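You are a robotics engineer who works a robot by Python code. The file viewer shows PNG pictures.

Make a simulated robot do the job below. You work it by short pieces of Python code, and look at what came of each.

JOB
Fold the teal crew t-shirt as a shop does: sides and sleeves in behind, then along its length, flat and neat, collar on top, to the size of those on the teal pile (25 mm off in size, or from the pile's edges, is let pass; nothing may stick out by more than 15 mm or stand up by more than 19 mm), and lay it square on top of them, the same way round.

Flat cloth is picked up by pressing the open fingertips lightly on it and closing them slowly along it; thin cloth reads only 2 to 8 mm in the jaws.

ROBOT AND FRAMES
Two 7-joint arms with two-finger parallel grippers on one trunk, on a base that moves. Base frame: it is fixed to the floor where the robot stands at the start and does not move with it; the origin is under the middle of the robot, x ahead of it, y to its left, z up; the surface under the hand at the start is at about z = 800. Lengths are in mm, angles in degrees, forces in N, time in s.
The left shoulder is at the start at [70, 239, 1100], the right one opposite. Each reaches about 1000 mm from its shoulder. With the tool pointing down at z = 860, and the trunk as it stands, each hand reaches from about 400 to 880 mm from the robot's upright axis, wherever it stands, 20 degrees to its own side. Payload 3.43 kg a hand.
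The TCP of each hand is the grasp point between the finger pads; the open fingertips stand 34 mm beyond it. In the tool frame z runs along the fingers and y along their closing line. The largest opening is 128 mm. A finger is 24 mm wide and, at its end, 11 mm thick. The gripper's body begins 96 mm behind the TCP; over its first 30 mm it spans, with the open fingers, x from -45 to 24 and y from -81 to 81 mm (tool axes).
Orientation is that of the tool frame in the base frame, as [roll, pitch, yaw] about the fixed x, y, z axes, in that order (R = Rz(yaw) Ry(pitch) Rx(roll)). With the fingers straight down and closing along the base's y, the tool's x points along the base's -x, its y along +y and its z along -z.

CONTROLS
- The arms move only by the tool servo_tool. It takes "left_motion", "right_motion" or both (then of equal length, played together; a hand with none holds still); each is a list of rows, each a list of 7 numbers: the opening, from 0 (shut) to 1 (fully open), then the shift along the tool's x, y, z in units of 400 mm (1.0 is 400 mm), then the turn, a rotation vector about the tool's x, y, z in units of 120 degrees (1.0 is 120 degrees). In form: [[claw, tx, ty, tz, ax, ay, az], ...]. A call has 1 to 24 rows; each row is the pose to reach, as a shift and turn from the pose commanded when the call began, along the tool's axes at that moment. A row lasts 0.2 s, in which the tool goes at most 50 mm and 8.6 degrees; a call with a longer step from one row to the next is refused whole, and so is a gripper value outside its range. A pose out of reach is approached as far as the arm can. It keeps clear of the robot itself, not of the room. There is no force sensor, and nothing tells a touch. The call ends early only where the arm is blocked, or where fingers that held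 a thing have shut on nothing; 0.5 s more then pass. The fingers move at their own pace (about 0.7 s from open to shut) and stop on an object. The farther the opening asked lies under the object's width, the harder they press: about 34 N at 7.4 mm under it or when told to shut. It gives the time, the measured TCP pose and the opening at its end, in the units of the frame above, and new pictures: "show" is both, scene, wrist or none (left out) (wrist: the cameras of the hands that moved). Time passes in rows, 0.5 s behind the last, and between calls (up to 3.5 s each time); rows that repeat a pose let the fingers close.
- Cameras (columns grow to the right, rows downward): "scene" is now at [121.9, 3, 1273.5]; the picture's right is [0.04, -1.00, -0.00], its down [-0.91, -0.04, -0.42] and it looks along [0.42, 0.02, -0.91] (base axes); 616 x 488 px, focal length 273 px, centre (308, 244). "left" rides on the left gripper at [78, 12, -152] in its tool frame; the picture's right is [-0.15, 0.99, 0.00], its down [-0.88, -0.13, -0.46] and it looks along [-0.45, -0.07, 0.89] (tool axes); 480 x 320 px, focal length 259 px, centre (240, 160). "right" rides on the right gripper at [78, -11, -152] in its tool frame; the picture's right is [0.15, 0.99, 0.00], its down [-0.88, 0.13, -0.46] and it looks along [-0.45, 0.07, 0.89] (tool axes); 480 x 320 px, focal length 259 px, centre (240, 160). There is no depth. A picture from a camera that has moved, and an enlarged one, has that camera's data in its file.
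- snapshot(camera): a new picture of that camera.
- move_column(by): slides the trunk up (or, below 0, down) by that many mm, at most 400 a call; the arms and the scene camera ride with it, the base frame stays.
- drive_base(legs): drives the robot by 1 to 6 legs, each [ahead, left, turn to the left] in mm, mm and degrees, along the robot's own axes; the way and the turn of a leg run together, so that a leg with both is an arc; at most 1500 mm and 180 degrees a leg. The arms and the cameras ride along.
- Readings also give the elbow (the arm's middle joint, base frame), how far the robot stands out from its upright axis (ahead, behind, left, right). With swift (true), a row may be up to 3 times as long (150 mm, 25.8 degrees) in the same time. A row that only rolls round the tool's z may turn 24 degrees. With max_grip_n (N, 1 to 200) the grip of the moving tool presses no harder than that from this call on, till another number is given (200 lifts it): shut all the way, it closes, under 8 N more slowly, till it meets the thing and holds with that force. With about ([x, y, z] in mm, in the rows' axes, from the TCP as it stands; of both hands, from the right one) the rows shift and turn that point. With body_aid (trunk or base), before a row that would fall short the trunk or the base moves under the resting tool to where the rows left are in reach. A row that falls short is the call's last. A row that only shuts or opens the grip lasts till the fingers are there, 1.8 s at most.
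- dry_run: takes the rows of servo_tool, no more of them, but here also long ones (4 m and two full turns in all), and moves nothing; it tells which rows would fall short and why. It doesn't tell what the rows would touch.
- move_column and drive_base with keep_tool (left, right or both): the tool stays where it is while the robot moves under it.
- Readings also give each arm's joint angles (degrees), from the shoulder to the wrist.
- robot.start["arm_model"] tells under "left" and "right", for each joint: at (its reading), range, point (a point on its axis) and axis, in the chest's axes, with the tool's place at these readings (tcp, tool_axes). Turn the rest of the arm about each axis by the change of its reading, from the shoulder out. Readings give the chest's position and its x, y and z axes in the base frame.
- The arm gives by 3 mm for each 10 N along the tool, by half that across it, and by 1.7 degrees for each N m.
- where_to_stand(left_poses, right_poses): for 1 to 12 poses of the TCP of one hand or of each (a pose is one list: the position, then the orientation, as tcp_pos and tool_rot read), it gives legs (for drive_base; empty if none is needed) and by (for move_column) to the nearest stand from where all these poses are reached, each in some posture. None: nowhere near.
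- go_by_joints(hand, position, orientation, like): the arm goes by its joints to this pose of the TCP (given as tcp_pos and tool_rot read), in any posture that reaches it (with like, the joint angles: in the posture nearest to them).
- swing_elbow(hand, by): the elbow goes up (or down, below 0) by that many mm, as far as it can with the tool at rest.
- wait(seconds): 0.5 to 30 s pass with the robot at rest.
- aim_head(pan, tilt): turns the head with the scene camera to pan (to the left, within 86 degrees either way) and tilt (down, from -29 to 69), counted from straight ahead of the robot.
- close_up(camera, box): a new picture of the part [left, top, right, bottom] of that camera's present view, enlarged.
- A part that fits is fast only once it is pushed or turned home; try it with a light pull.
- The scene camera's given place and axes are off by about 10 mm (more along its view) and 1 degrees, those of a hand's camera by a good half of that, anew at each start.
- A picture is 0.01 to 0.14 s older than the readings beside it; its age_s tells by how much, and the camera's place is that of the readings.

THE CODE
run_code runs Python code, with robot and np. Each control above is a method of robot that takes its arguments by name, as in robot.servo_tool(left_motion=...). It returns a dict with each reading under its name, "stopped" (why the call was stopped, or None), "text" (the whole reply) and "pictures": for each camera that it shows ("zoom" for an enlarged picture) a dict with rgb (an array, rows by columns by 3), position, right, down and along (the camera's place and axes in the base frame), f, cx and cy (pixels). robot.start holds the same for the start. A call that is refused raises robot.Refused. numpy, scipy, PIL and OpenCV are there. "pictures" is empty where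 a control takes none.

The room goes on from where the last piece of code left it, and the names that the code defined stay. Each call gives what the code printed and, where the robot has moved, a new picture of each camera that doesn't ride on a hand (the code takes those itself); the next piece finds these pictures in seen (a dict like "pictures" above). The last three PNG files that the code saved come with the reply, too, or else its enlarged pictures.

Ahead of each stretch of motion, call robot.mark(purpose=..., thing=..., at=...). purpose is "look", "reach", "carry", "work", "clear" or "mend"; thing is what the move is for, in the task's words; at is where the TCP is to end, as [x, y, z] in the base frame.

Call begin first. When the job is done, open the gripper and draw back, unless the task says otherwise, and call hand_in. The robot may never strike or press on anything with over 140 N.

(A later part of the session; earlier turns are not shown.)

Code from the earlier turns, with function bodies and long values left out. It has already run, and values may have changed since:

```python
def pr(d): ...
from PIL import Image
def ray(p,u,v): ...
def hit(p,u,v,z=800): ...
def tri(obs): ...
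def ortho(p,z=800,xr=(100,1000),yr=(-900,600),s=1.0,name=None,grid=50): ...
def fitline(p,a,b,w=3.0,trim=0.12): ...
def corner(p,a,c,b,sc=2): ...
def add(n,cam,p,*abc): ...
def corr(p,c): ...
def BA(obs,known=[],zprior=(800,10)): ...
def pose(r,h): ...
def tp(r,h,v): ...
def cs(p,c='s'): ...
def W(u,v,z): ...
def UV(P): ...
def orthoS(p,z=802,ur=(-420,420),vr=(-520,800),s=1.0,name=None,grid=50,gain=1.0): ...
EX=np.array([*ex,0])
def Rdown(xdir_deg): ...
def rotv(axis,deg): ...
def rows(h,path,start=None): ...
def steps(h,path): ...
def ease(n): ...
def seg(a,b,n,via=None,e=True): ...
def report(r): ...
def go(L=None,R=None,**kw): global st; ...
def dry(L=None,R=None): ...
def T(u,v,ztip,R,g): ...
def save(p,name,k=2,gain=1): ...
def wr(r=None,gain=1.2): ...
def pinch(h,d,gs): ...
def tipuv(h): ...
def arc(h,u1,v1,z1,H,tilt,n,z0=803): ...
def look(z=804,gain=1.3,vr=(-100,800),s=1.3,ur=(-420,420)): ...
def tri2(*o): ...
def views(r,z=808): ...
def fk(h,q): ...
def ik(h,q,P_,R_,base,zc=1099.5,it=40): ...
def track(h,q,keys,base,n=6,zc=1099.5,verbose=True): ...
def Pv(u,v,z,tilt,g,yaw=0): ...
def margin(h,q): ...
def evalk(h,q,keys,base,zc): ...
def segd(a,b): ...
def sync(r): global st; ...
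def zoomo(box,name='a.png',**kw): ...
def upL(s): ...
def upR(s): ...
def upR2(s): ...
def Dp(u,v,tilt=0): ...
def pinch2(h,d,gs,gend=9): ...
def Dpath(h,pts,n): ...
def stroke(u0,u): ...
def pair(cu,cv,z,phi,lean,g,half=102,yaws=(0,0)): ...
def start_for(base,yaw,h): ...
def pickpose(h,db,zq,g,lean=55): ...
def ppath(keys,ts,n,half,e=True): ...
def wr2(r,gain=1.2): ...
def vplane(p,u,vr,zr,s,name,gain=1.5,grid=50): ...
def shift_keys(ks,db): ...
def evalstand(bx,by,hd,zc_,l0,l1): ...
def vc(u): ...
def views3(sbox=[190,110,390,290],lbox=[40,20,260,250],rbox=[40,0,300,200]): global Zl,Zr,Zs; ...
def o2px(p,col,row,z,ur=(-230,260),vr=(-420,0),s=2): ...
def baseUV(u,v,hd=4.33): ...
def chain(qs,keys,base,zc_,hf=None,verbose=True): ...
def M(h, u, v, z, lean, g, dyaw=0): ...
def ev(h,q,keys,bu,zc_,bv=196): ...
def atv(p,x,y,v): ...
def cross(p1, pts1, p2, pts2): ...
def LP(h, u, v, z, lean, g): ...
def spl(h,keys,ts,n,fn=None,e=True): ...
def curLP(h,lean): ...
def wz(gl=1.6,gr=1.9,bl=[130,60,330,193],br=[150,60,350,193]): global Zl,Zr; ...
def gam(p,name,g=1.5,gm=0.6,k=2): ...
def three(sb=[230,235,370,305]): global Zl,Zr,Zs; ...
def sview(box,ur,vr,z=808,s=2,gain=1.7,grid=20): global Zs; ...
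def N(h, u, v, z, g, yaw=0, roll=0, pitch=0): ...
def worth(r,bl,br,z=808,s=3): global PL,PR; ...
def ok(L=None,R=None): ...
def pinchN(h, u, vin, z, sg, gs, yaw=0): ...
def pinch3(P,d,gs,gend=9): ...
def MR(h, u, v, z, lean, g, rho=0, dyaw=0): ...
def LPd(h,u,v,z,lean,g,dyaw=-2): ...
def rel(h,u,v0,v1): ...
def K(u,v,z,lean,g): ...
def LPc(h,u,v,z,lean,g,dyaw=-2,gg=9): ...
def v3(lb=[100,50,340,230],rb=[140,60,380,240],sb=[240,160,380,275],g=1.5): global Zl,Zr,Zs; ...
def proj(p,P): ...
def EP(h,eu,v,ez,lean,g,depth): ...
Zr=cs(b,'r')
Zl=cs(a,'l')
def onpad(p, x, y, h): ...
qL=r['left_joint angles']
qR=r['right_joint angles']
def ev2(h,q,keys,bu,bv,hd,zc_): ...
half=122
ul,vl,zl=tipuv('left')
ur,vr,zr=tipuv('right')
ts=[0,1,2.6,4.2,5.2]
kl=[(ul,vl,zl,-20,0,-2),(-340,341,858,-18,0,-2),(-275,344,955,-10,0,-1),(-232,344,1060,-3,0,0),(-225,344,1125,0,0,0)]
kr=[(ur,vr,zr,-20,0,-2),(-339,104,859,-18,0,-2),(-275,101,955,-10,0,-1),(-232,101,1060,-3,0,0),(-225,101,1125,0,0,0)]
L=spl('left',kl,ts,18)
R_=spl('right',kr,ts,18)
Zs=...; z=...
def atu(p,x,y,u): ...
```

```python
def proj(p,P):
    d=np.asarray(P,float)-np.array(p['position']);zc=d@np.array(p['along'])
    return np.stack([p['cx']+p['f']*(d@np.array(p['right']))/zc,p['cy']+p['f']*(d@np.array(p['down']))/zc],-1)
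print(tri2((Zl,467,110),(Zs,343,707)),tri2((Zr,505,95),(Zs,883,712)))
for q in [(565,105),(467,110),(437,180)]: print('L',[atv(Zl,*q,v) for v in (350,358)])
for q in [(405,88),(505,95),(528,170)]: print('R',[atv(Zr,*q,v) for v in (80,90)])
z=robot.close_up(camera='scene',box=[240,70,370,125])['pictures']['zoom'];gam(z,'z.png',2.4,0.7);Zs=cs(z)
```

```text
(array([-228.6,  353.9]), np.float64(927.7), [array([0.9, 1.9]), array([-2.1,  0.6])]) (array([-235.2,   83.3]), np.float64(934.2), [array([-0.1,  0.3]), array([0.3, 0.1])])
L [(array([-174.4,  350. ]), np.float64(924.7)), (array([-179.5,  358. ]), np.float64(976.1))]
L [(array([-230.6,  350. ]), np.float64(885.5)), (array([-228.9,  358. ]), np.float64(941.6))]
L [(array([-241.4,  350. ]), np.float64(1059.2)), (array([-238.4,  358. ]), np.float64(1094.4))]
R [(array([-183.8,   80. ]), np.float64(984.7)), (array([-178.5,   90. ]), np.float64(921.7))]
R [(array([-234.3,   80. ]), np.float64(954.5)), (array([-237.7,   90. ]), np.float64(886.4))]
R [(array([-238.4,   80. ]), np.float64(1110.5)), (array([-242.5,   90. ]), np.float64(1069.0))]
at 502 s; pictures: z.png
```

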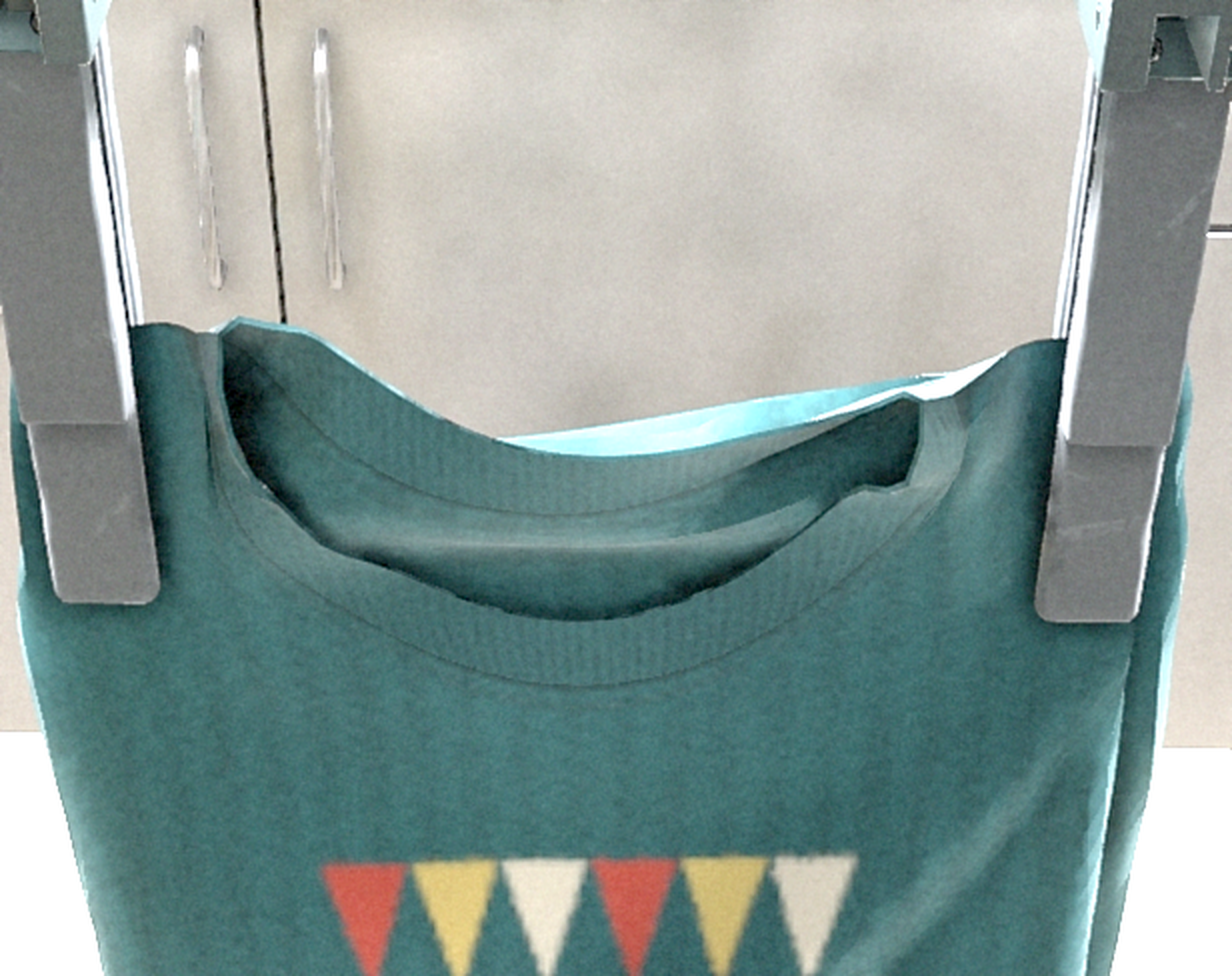

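```python
r=robot.drive_base(legs=[[70,-457,2.0]]);print(r['stopped']);sync(r);report(r)
b=np.array(r['robot x, y, heading']);buv=UV(np.array([b[0],b[1],0]));hd=np.radians(b[2]-4.33);print(buv,b[2])
d=np.array([-575,-208])-buv;leg=[float(d[0]*np.cos(hd)+d[1]*np.sin(hd)),float(-d[0]*np.sin(hd)+d[1]*np.cos(hd)),0];print(leg)
if not r['stopped'] and abs(leg[1])<70 and 300<leg[0]<420:
    r=robot.drive_base(legs=[leg],keep_tool='both');print(r['stopped']);sync(r);report(r);print(UV(np.array([*r['robot x, y, heading'][:2],0])))
S=robot.snapshot(camera='scene')['pictures']['scene'];gam(S,'s.png',1.6,0.8);S=cs(S)
PL=robot.snapshot(camera='left')['pictures']['left'];gam(PL,'a.png',1.4,0.8);Zl=cs(PL,'l')
PR=robot.snapshot(camera='right')['pictures']['right'];gam(PR,'b.png',1.4,0.8);Zr=cs(PR,'r')
```

```text
None
left tip uvz [-158.2  -82.7] 1165.6 err [0. 0. 0.] ang 0.0 grip 8.1 J [100.9, 12.1, -84.8, 47.2, 92.7, -102.1, -53.6]
right tip uvz [-149.  -324.4] 1165.2 err [0. 0. 0.] ang 0.0 grip 7.8 J [95.6, 8.1, -68.6, 44.5, 77.3, -108.9, -55.3]
t 504.9 stopped None base [-391.6, -642.7, 5.6] chest [-385.5, -639.2, 1280.9]
[-935.12702781 -236.89345931] 5.6
[360.67895386101236, 20.904554312042947, 0]
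None
left tip uvz [-160.8  -84. ] 1165.5 err [0. 0. 0.] ang 0.0 grip 8.1 J [103.5, 32.4, -77.0, 128.8, 111.2, -98.0, 9.7]
right tip uvz [-151.9 -325.2] 1165.5 err [0. 0. 0.] ang 0.0 grip 7.8 J [90.2, 31.4, -60.5, 129.6, 109.4, -112.6, 11.5]
t 513.0 stopped None base [-39.3, -586.0, 5.7] chest [-33.0, -582.4, 1281.7]
[-579.55168658 -206.9542424 ]
at 513 s; pictures: scene, s.png, a.png, b.png
```

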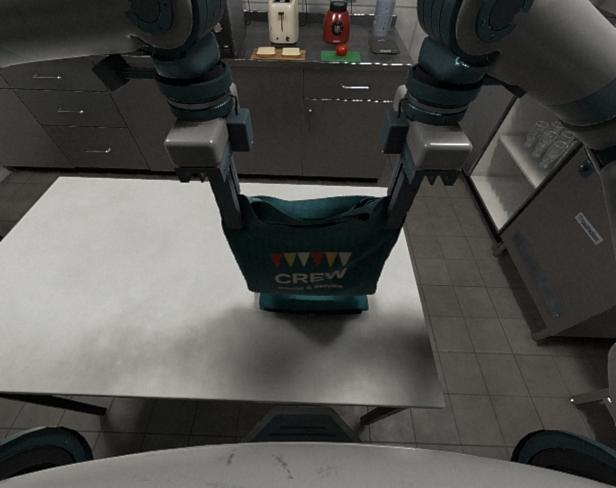

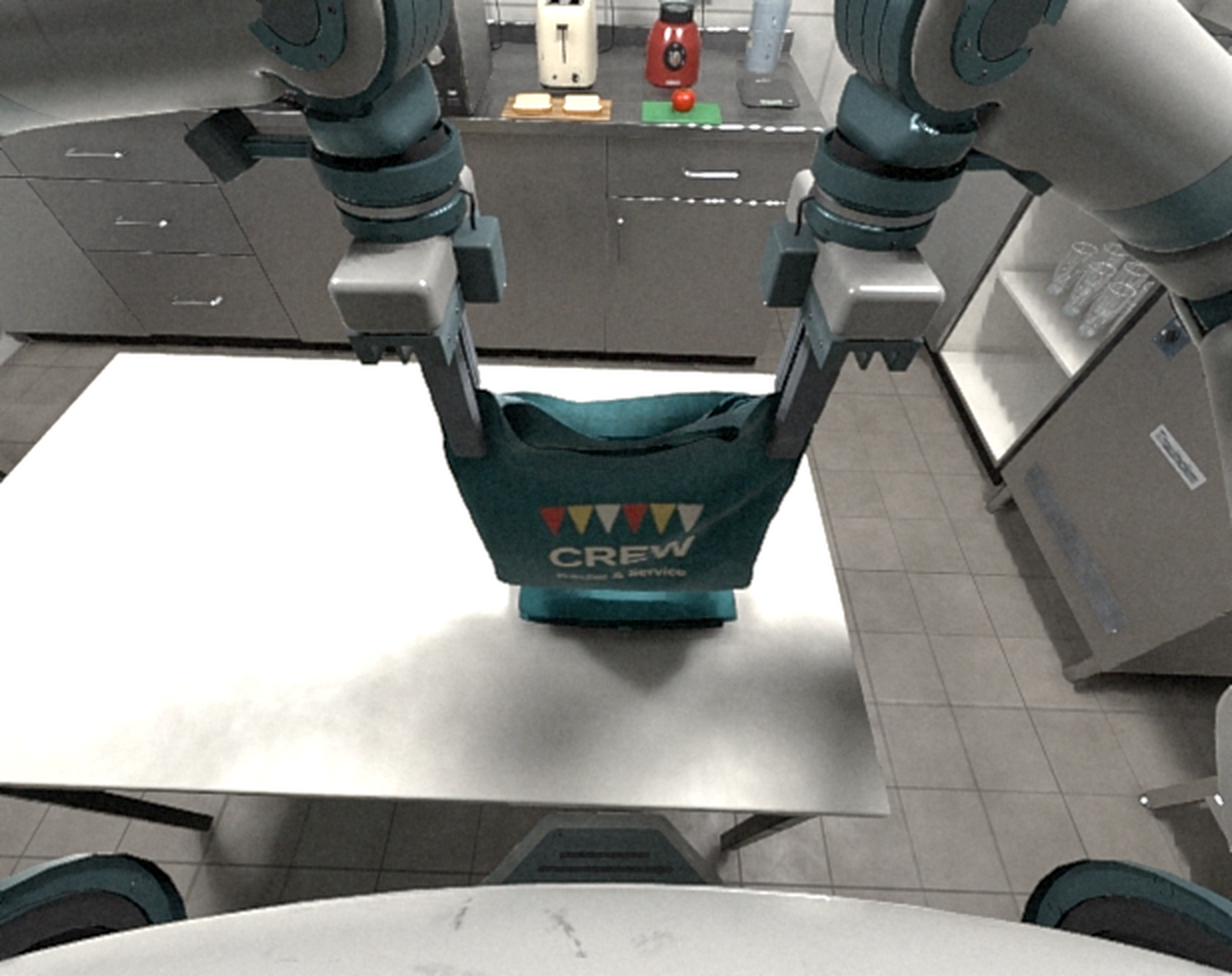

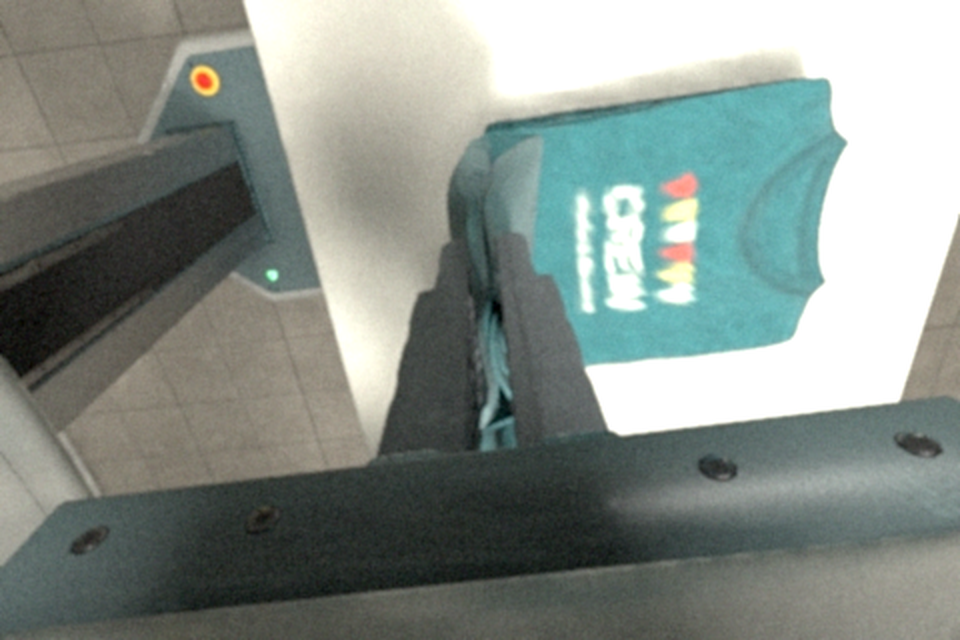

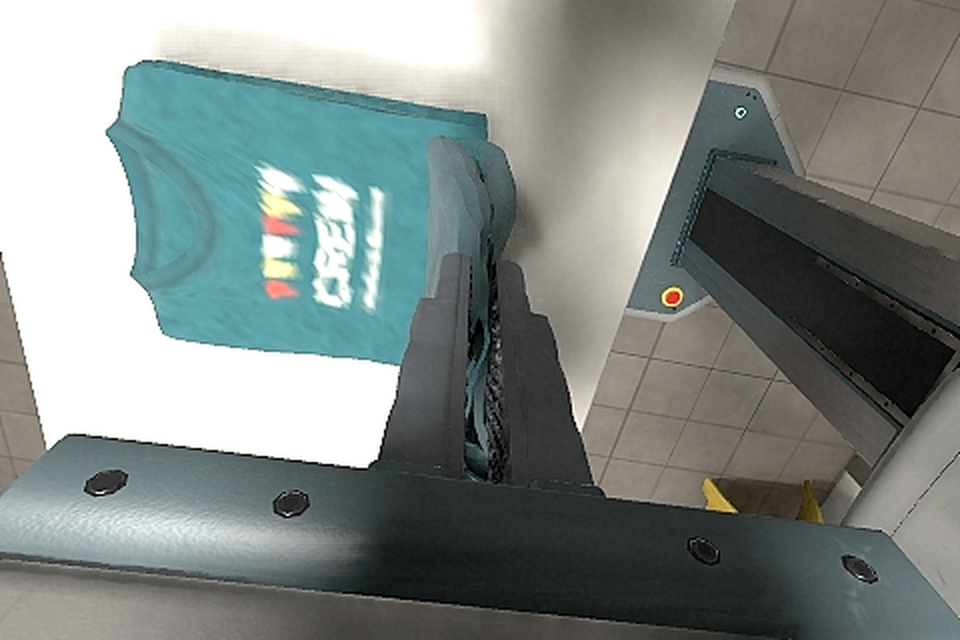

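```python
a=robot.close_up(camera='left',box=[200,20,440,200])['pictures']['zoom'];Za=cs(a,'l')
b=robot.close_up(camera='right',box=[40,20,280,200])['pictures']['zoom'];Zb=cs(b,'r')
A=orthoS(Za,z=854,ur=(-220,220),vr=(-380,-40),s=2,grid=20,gain=1.3);B=orthoS(Zb,z=854,ur=(-220,220),vr=(-380,-40),s=2,grid=20,gain=1.5)
Image.fromarray(np.hstack([A,B])).save('b.png')
print('neckL',tri2((Zl,847,143),(Zr,131,275)),'neckR',tri2((Zl,824,283),(Zr,107,131)))
print('shL',tri2((Zl,828,81),(Zr,163,333)),'shR',tri2((Zl,793,338),(Zr,126,70)))
z=robot.close_up(camera='scene',box=[235,265,390,325])['pictures']['zoom'];gam(z,'z.png',2.4,0.7);Zs=cs(z)
a=robot.close_up(camera='left',box=[205,45,295,135])['pictures']['zoom'];gam(a,'a.png',1.8,0.7);Zl2=cs(a,'l')
```

```text
neckL (array([ 188.5, -128.1]), np.float64(841.1), [array([ 1.7, -0.1]), array([ 1.4, -0.1])]) neckR (array([ 195.5, -274.9]), np.float64(839.9), [array([1.4, 0.1]), array([1.6, 0.1])])
shL (array([153.3, -69.7]), np.float64(852.7), [array([ 2. , -0.2]), array([ 1.6, -0.2])]) shR (array([ 165.8, -333.7]), np.float64(850.9), [array([1. , 0.1]), array([1.4, 0.2])])
at 513 s; pictures: b.png, z.png, a.png
```

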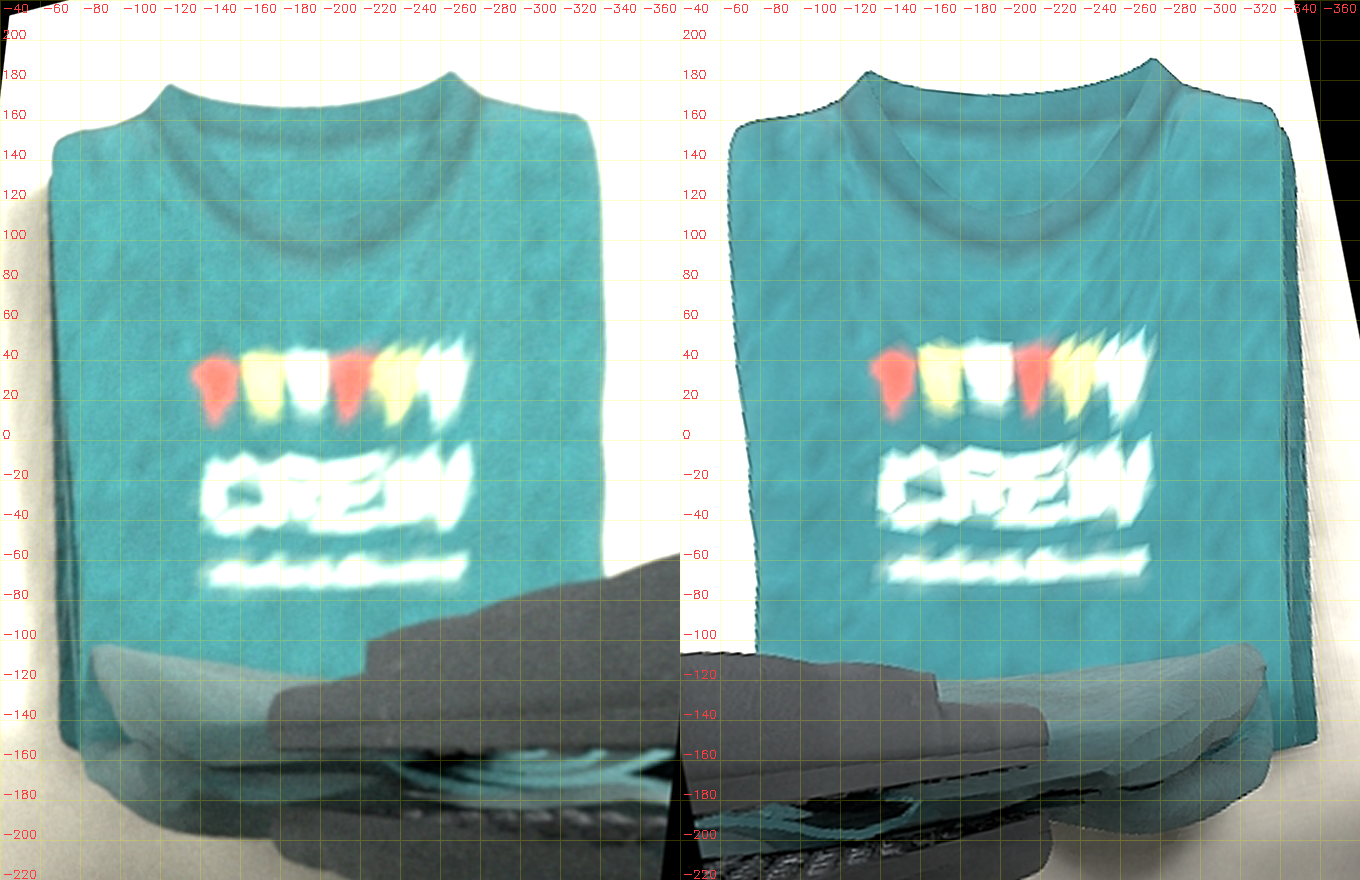

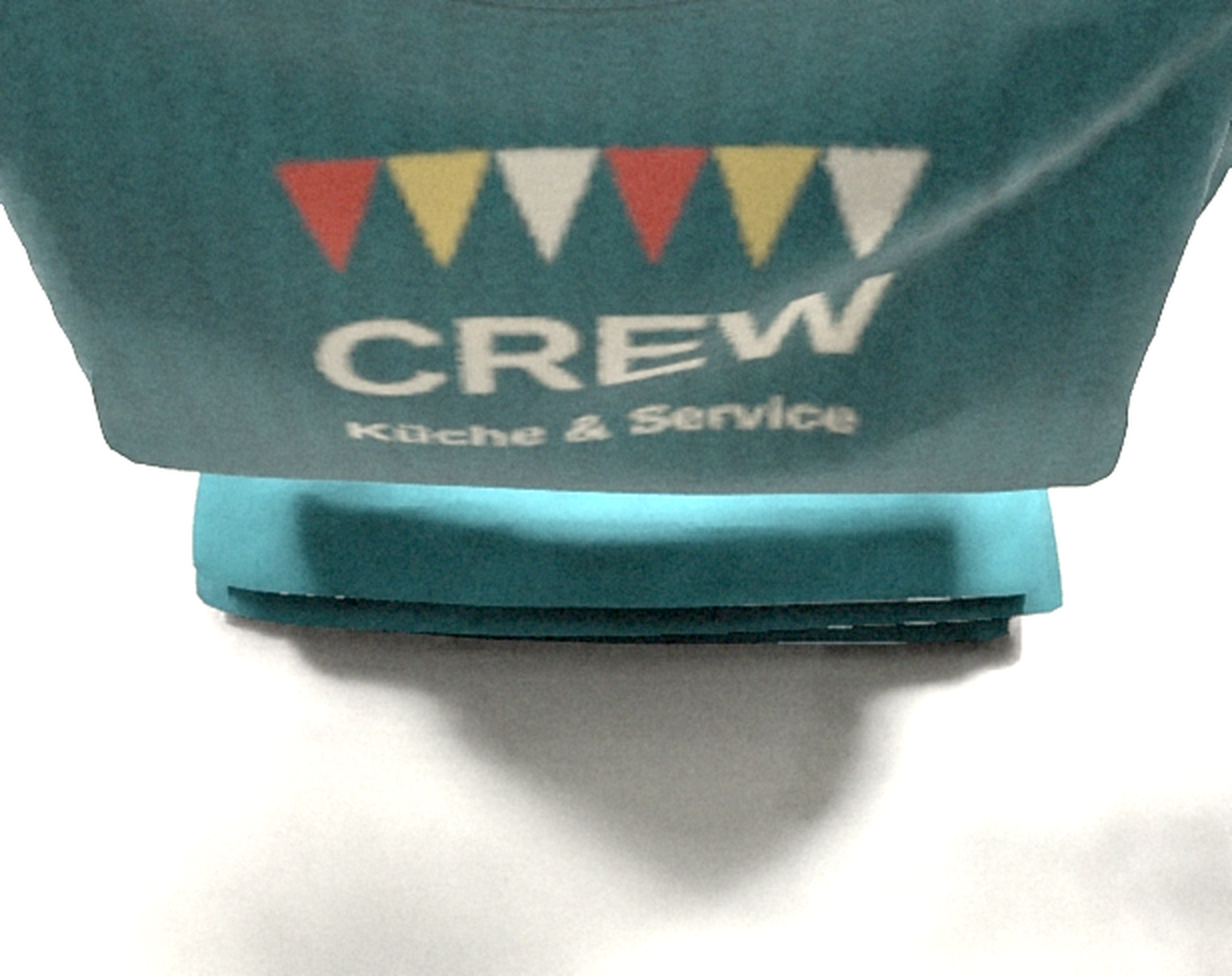

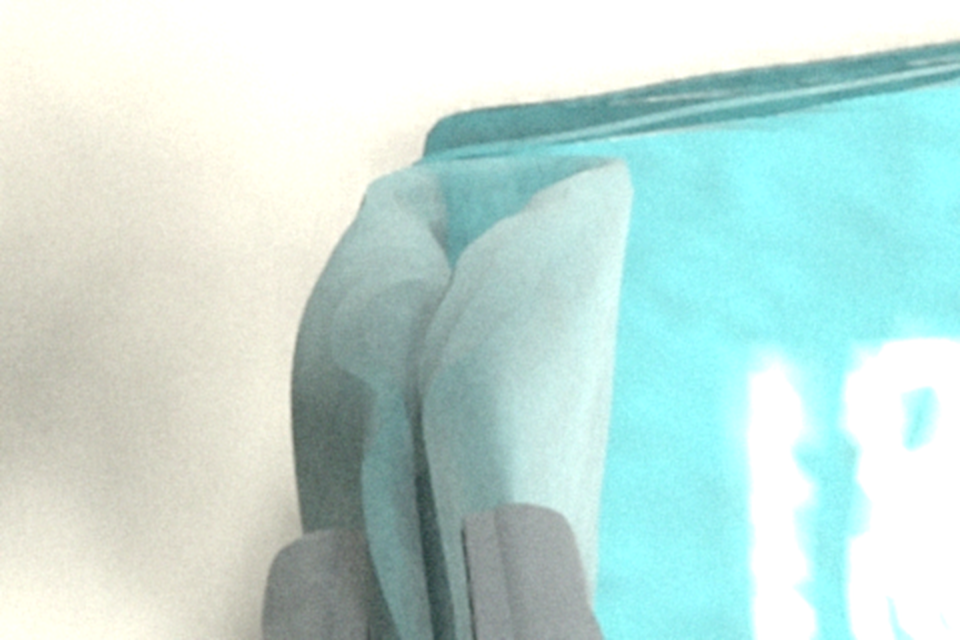

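```python
th=np.radians(2.1)
def PK(h,u,z,lean,g,half,dv=3):
    s=1 if h=='left' else -1
    v=-207+u*np.tan(th)+dv
    return M(h,u-s*half*np.sin(th),v+s*half*np.cos(th),z,lean,g,2.1)
u0=(tipuv('left')[0]+tipuv('right')[0])/2;v0=(tipuv('left')[1]+tipuv('right')[1])/2;dv0=v0-(-207+u0*np.tan(th));print(u0,v0,dv0)
keys=[(u0,1165.5,0,0,120.7,dv0),(-186,1138,6,0,119,5),(-191,1116,9,0,118,5),(-164,1106,10,0,118,4.5),(-118,1081,12,0,118,4),(-40,1006,15,0,118,3.5)]
ts=[0,1.2,2.2,3.2,4.5,6.6]
L=spl('left',keys,ts,20,fn=PK);R_=spl('right',keys,ts,20,fn=PK)
if ok(L,R_):
    r=go(L,R_,show='wrist')
    gam(r['pictures']['left'],'a.png',1.4,0.8);gam(r['pictures']['right'],'b.png',1.4,0.8);Zl=cs(r['pictures']['left'],'l');Zr=cs(r['pictures']['right'],'r')
    z=robot.close_up(camera='scene',box=[220,180,410,330])['pictures']['zoom'];gam(z,'z.png',2.2,0.7);Zs=cs(z)
```

```text
-156.35095961982972 -204.61525887065957 8.117870555030066
[(np.float64(19.0), np.float64(1.4)), (np.float64(19.0), np.float64(1.4))]
every row is in reach
left tip uvz [-44.3 -87.1] 1005.6 err [-0.1 -0.1 -0.3] ang 0.2 grip 8.1 J [86.6, 28.1, -87.1, 99.9, 101.1, -96.2, -16.9]
right tip uvz [ -35.3 -323.1] 1006.1 err [ 0.2 -0.   0.2] ang 0.4 grip 7.8 J [84.7, 31.1, -84.2, 100.6, 99.6, -99.3, -19.9]
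t 517.6 stopped None base [-39.4, -586.0, 5.7] chest [-32.1, -582.2, 1282.3]
at 518 s; pictures: scene, a.png, b.png, z.png
```

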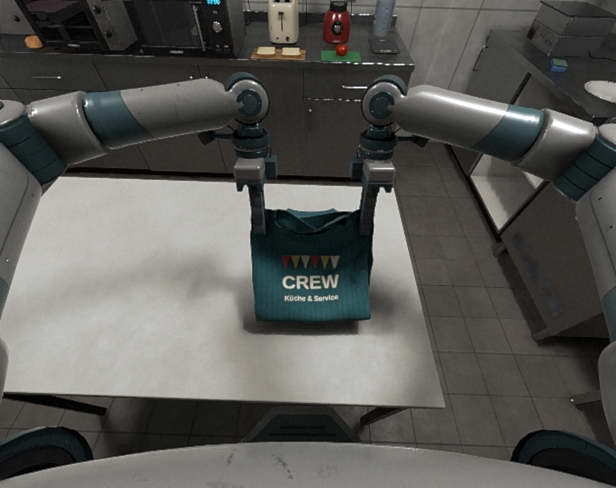

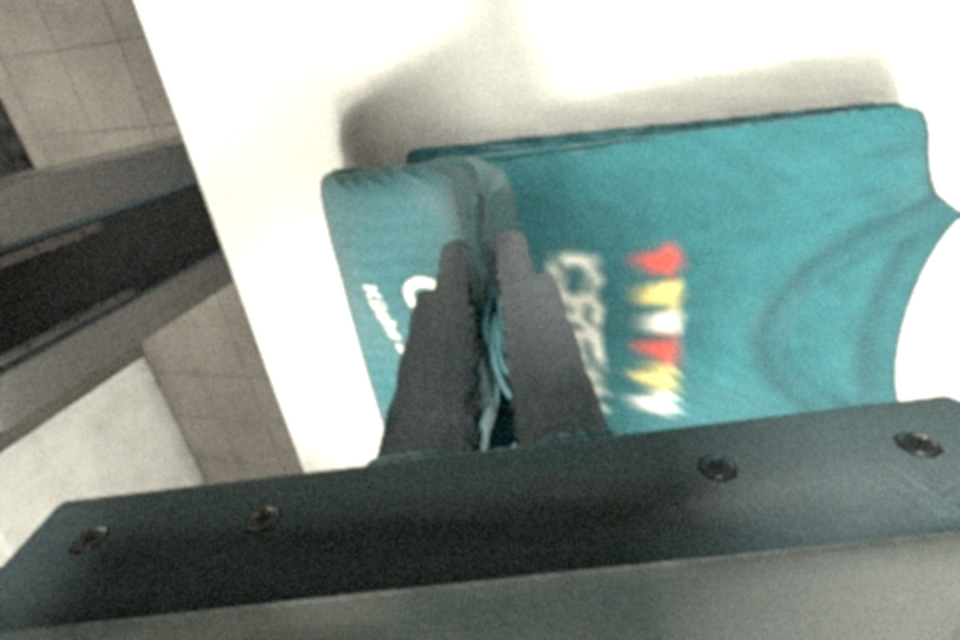

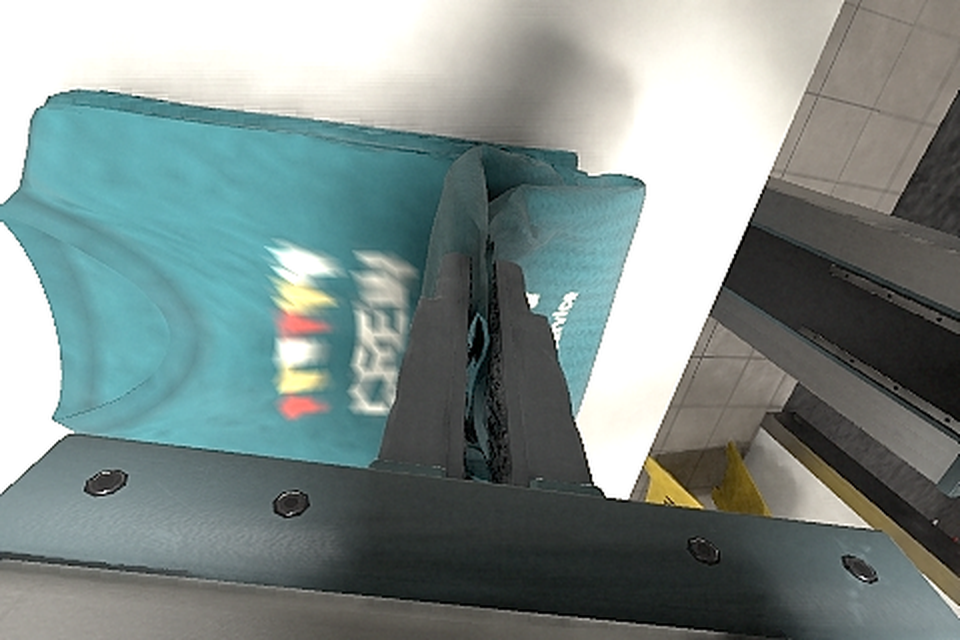

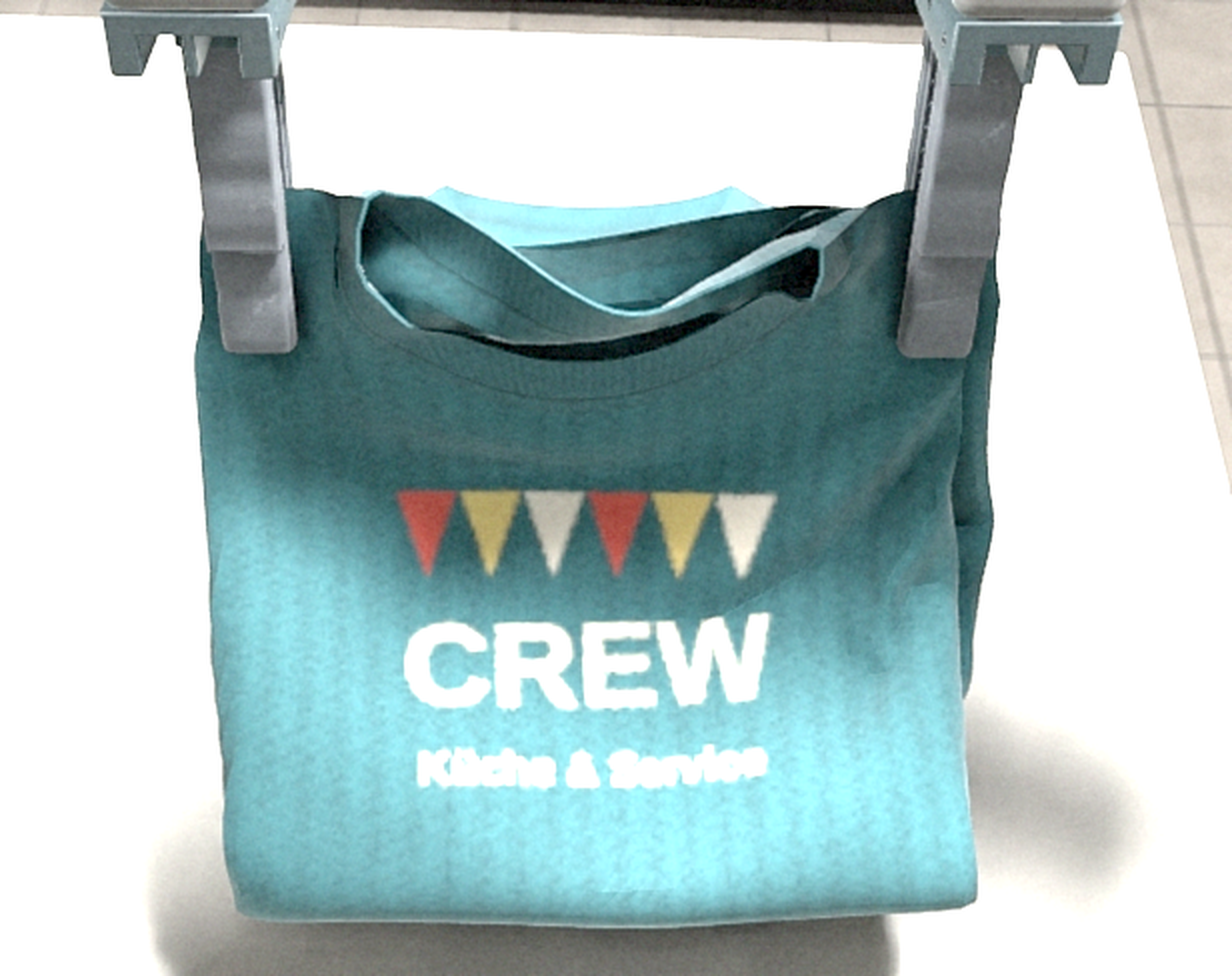

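```python
print('L',tri2((Zl,325,180),(Zs,240,912)),'R',tri2((Zr,645,184),(Zs,975,900)))
print('neckL',[atu(Zs,378,192,u) for u in (-40,-20,0)],'neckR',[atu(Zs,820,248,u) for u in (-60,-40,-20)])
for n,q in [('L',(196,355)),('R',(998,310)),('Rm',(993,525)),('Lm',(210,530))]: print(n,[atu(Zs,*q,u) for u in (-70,-55,-40)])
for q in [(470,157),(400,167)]: print('L',[UV(hit(Zl,q[0]/2,q[1]/2,z)).round(0) for z in (865,900,950)])
for q in [(485,146),(560,172)]: print('R',[UV(hit(Zr,q[0]/2,q[1]/2,z)).round(0) for z in (865,900,950)])
a=robot.close_up(camera='left',box=[140,55,290,155])['pictures']['zoom'];gam(a,'a.png',1.6,0.7)
b=robot.close_up(camera='right',box=[195,55,345,155])['pictures']['zoom'];gam(b,'b.png',1.8,0.7)
```

```text
L (array([-197.3,  -82.4]), np.float64(856.3), [array([-0.5, -0.7]), array([ 1.5, -0.5])]) R (array([-188. , -349.3]), np.float64(868.5), [array([ 0.3, -0.4]), array([-0.8, -0.3])])
neckL [(np.float64(-132.0), 1073), (np.float64(-129.0), 1052), (np.float64(-125.0), 1032)] neckR [(np.float64(-274.0), 1075), (np.float64(-277.0), 1053), (np.float64(-281.0), 1032)]
L [(np.float64(-70.0), 1023), (np.float64(-65.0), 1004), (np.float64(-60.0), 985)]
R [(np.float64(-332.0), 1060), (np.float64(-337.0), 1042), (np.float64(-343.0), 1025)]
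Rm [(np.float64(-356.0), 938), (np.float64(-362.0), 916), (np.float64(-368.0), 894)]
Lm [(np.float64(-59.0), 916), (np.float64(-54.0), 893), (np.float64(-48.0), 870)]
L [array([-87., -73.]), array([-76., -66.]), array([-61., -57.])]
L [array([-135.,  -76.]), array([-119.,  -69.]), array([-96., -59.])]
R [array([ -71., -356.]), array([ -60., -361.]), array([ -45., -367.])]
R [array([-125., -347.]), array([-108., -353.]), array([ -84., -361.])]
at 518 s; pictures: a.png, b.png
```

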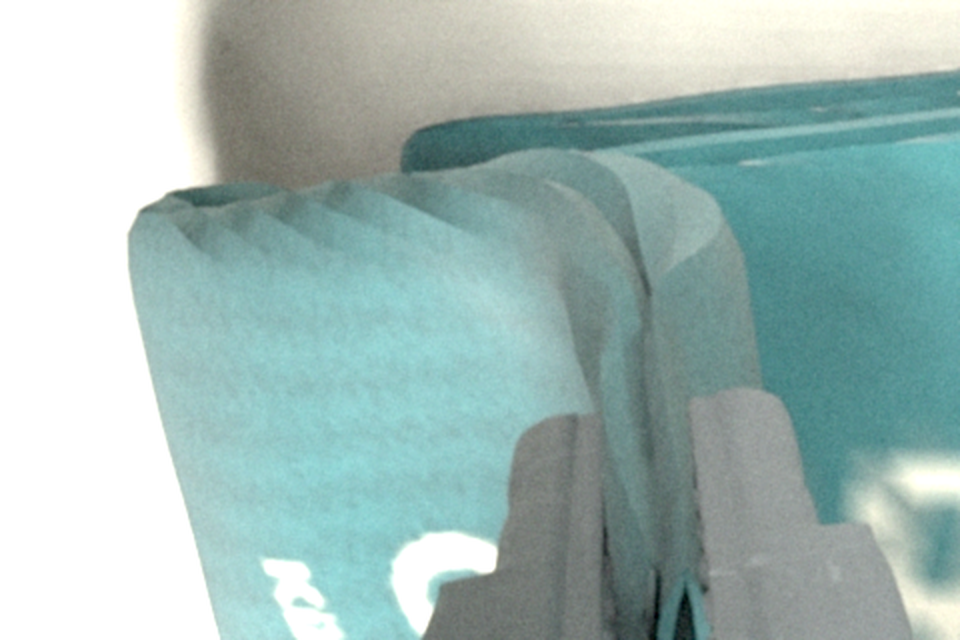

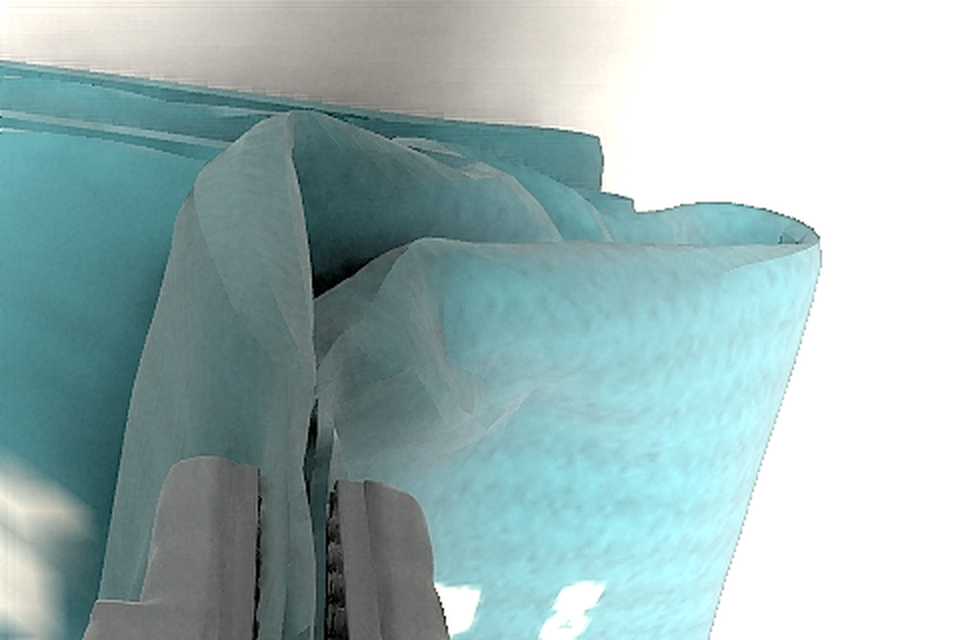

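```python
keys=[(-40,1006,15,0,118,3.5),(-12,992,17,0,118,4.5),(45,938,20,0,118,5),(90,888,23,0,118,5)]
ts=[0,1,2.6,4]
L=spl('left',keys,ts,13,fn=PK);R_=spl('right',keys,ts,13,fn=PK)
if ok(L,R_):
    r=go(L,R_,show='wrist')
    gam(r['pictures']['left'],'a.png',1.4,0.8);gam(r['pictures']['right'],'b.png',1.4,0.8);Zl=cs(r['pictures']['left'],'l');Zr=cs(r['pictures']['right'],'r')
    z=robot.close_up(camera='scene',box=[220,185,410,335])['pictures']['zoom'];gam(z,'z.png',1.8,0.7);Zs=cs(z)
```

```text
[(np.float64(22.9), np.float64(0.8)), (np.float64(22.9), np.float64(0.8))]
every row is in reach
left tip uvz [ 85.8 -81.1] 887.6 err [ 0.1 -0.1 -0.4] ang 0.3 grip 8.1 J [78.2, 11.3, -89.3, 49.8, 96.7, -98.7, -50.3]
right tip uvz [  95.  -316.7] 888.4 err [0.6 0.1 0.4] ang 0.3 grip 8.1 J [77.5, 13.0, -87.1, 50.0, 94.0, -100.5, -52.8]
t 521.1 stopped None base [-39.4, -586.0, 5.7] chest [-31.6, -582.0, 1282.3]
at 521 s; pictures: scene, a.png, b.png, z.png
```

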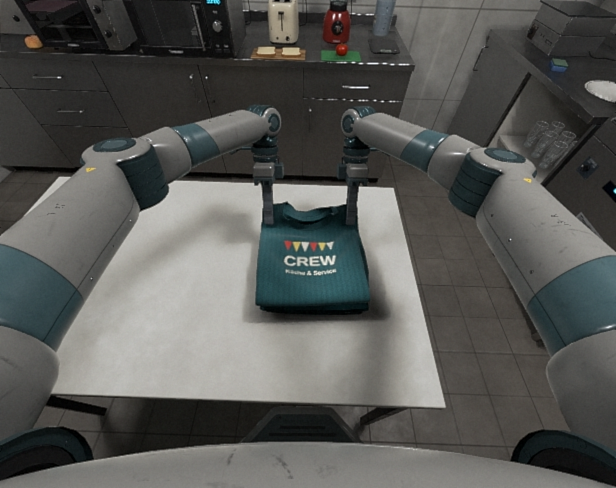

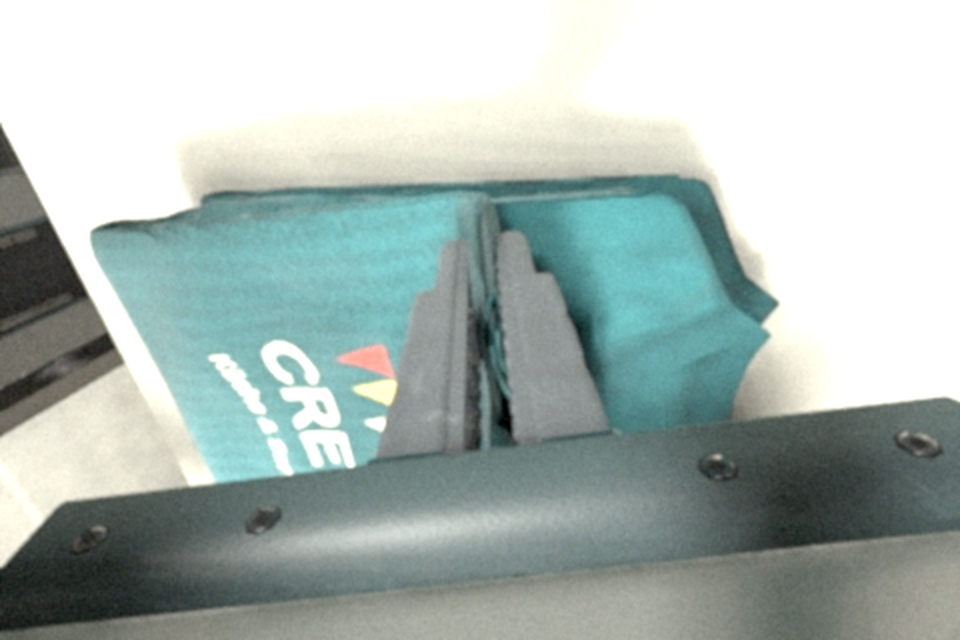

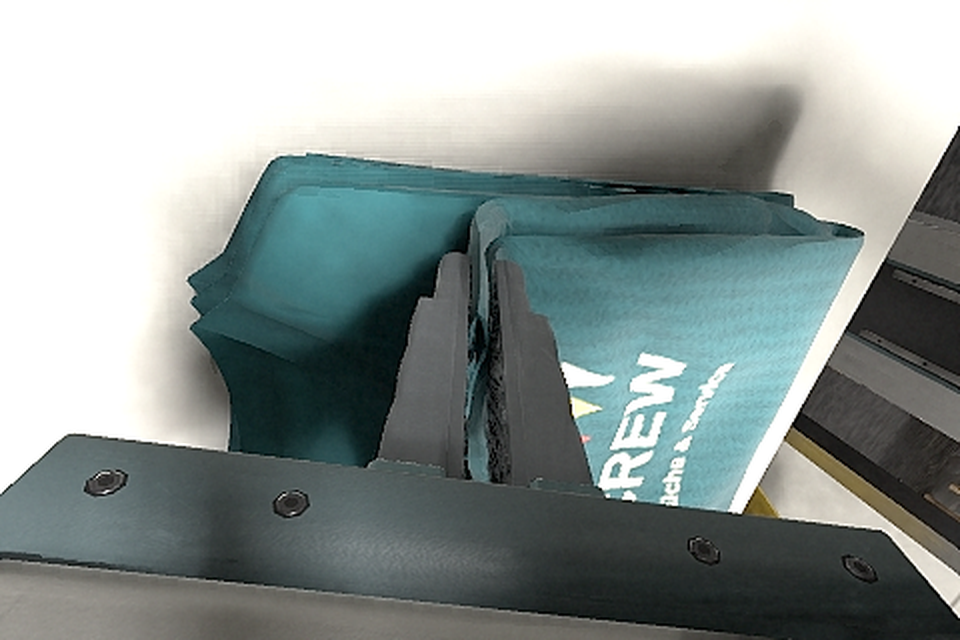

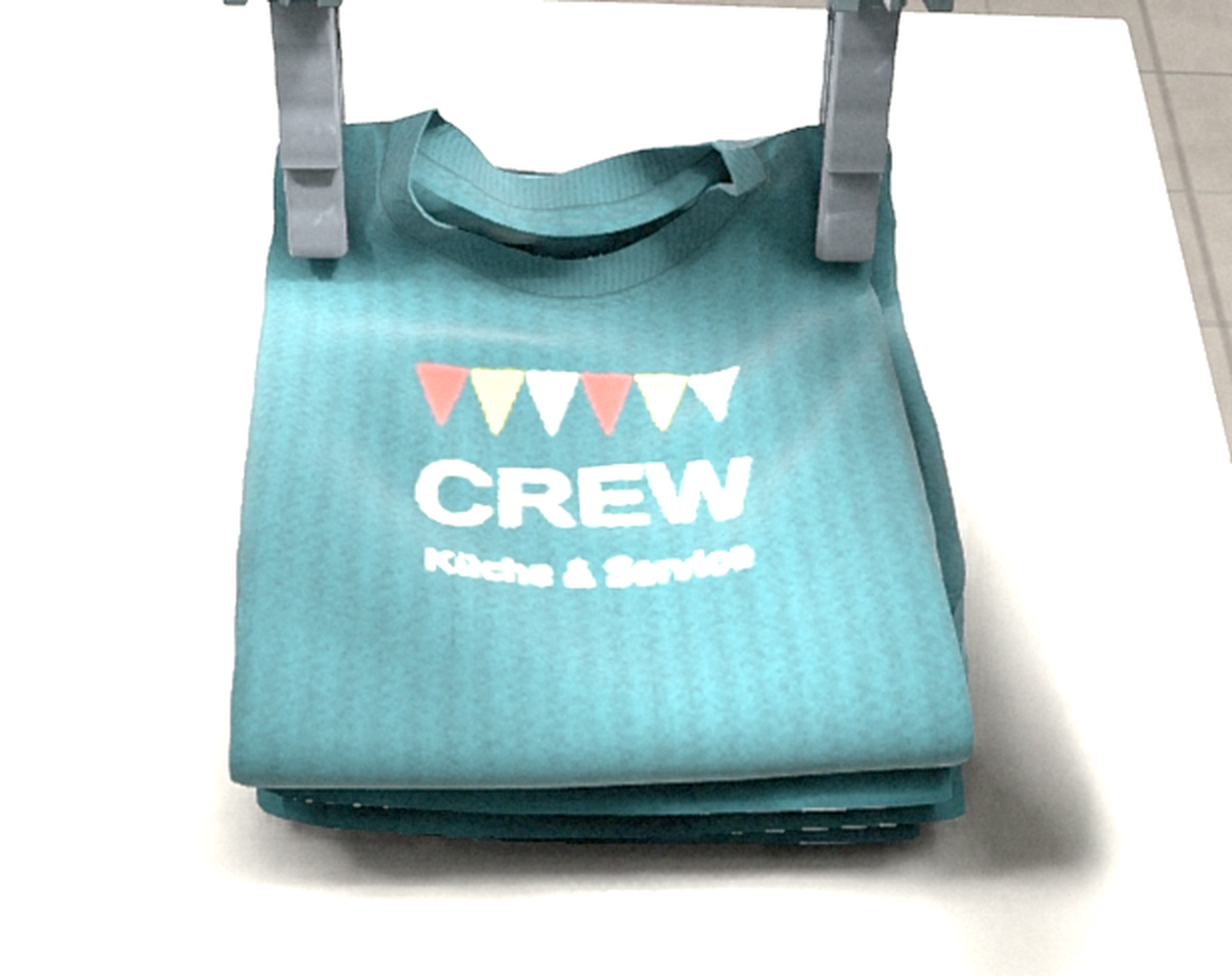

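```python
v3(lb=[0,0,480,320],rb=[0,0,480,320],sb=[200,130,420,300])
print({k:(v if k!='rgb' else v.shape) for k,v in Zs.items()})
```

```text
{'position': array([  97.18339042, -567.05380755, 1485.95805006]), 'right': array([ 0.10471373, -0.99433044,  0.01849346]), 'down': array([-0.79092295, -0.09453705, -0.60456896]), 'along': array([ 0.60288964,  0.04867977, -0.79633809]), 'f': 764.3, 'cx': 302.4, 'cy': 325.2, 'age_s': 0.046, 'rgb': (488, 616, 3)}
at 521 s; pictures: a.png, b.png, z.png
```

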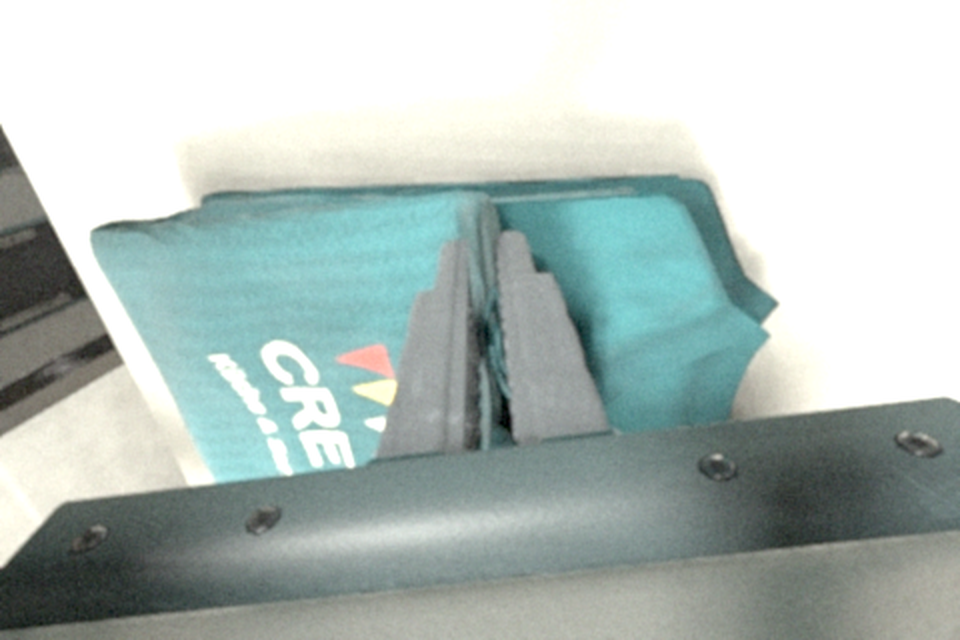

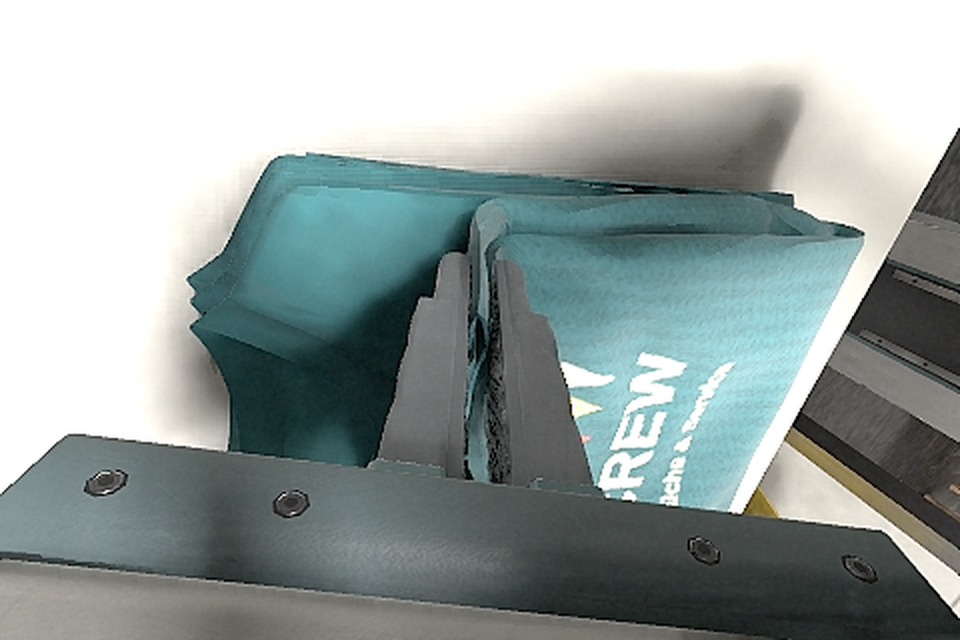

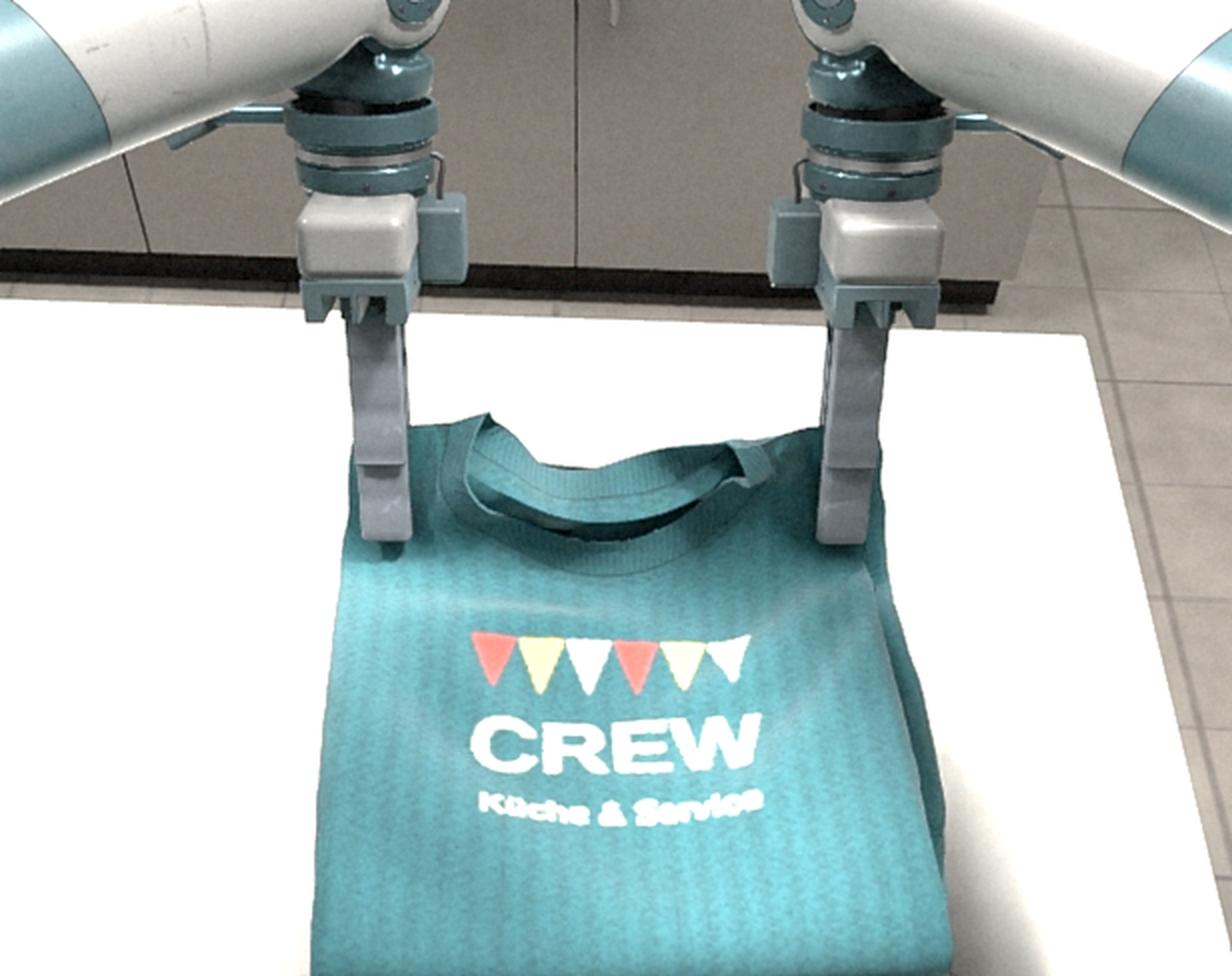

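```python
p=robot.close_up(camera='scene',box=[220,170,400,320])['pictures']['zoom'];gam(p,'z.png',1.7,0.8);Zs2=cs(p)
a=robot.close_up(camera='left',box=[20,70,200,190])['pictures']['zoom'];gam(a,'a.png',1.2,0.8);Zl2=cs(a,'l')
b=robot.close_up(camera='right',box=[290,70,470,190])['pictures']['zoom'];gam(b,'b.png',1.3,0.8);Zr2=cs(b,'r')
print(Zs2['rgb'].shape,Zl2['rgb'].shape)
```

```text
(488, 616, 3) (320, 480, 3)
at 521 s; pictures: z.png, a.png, b.png
```

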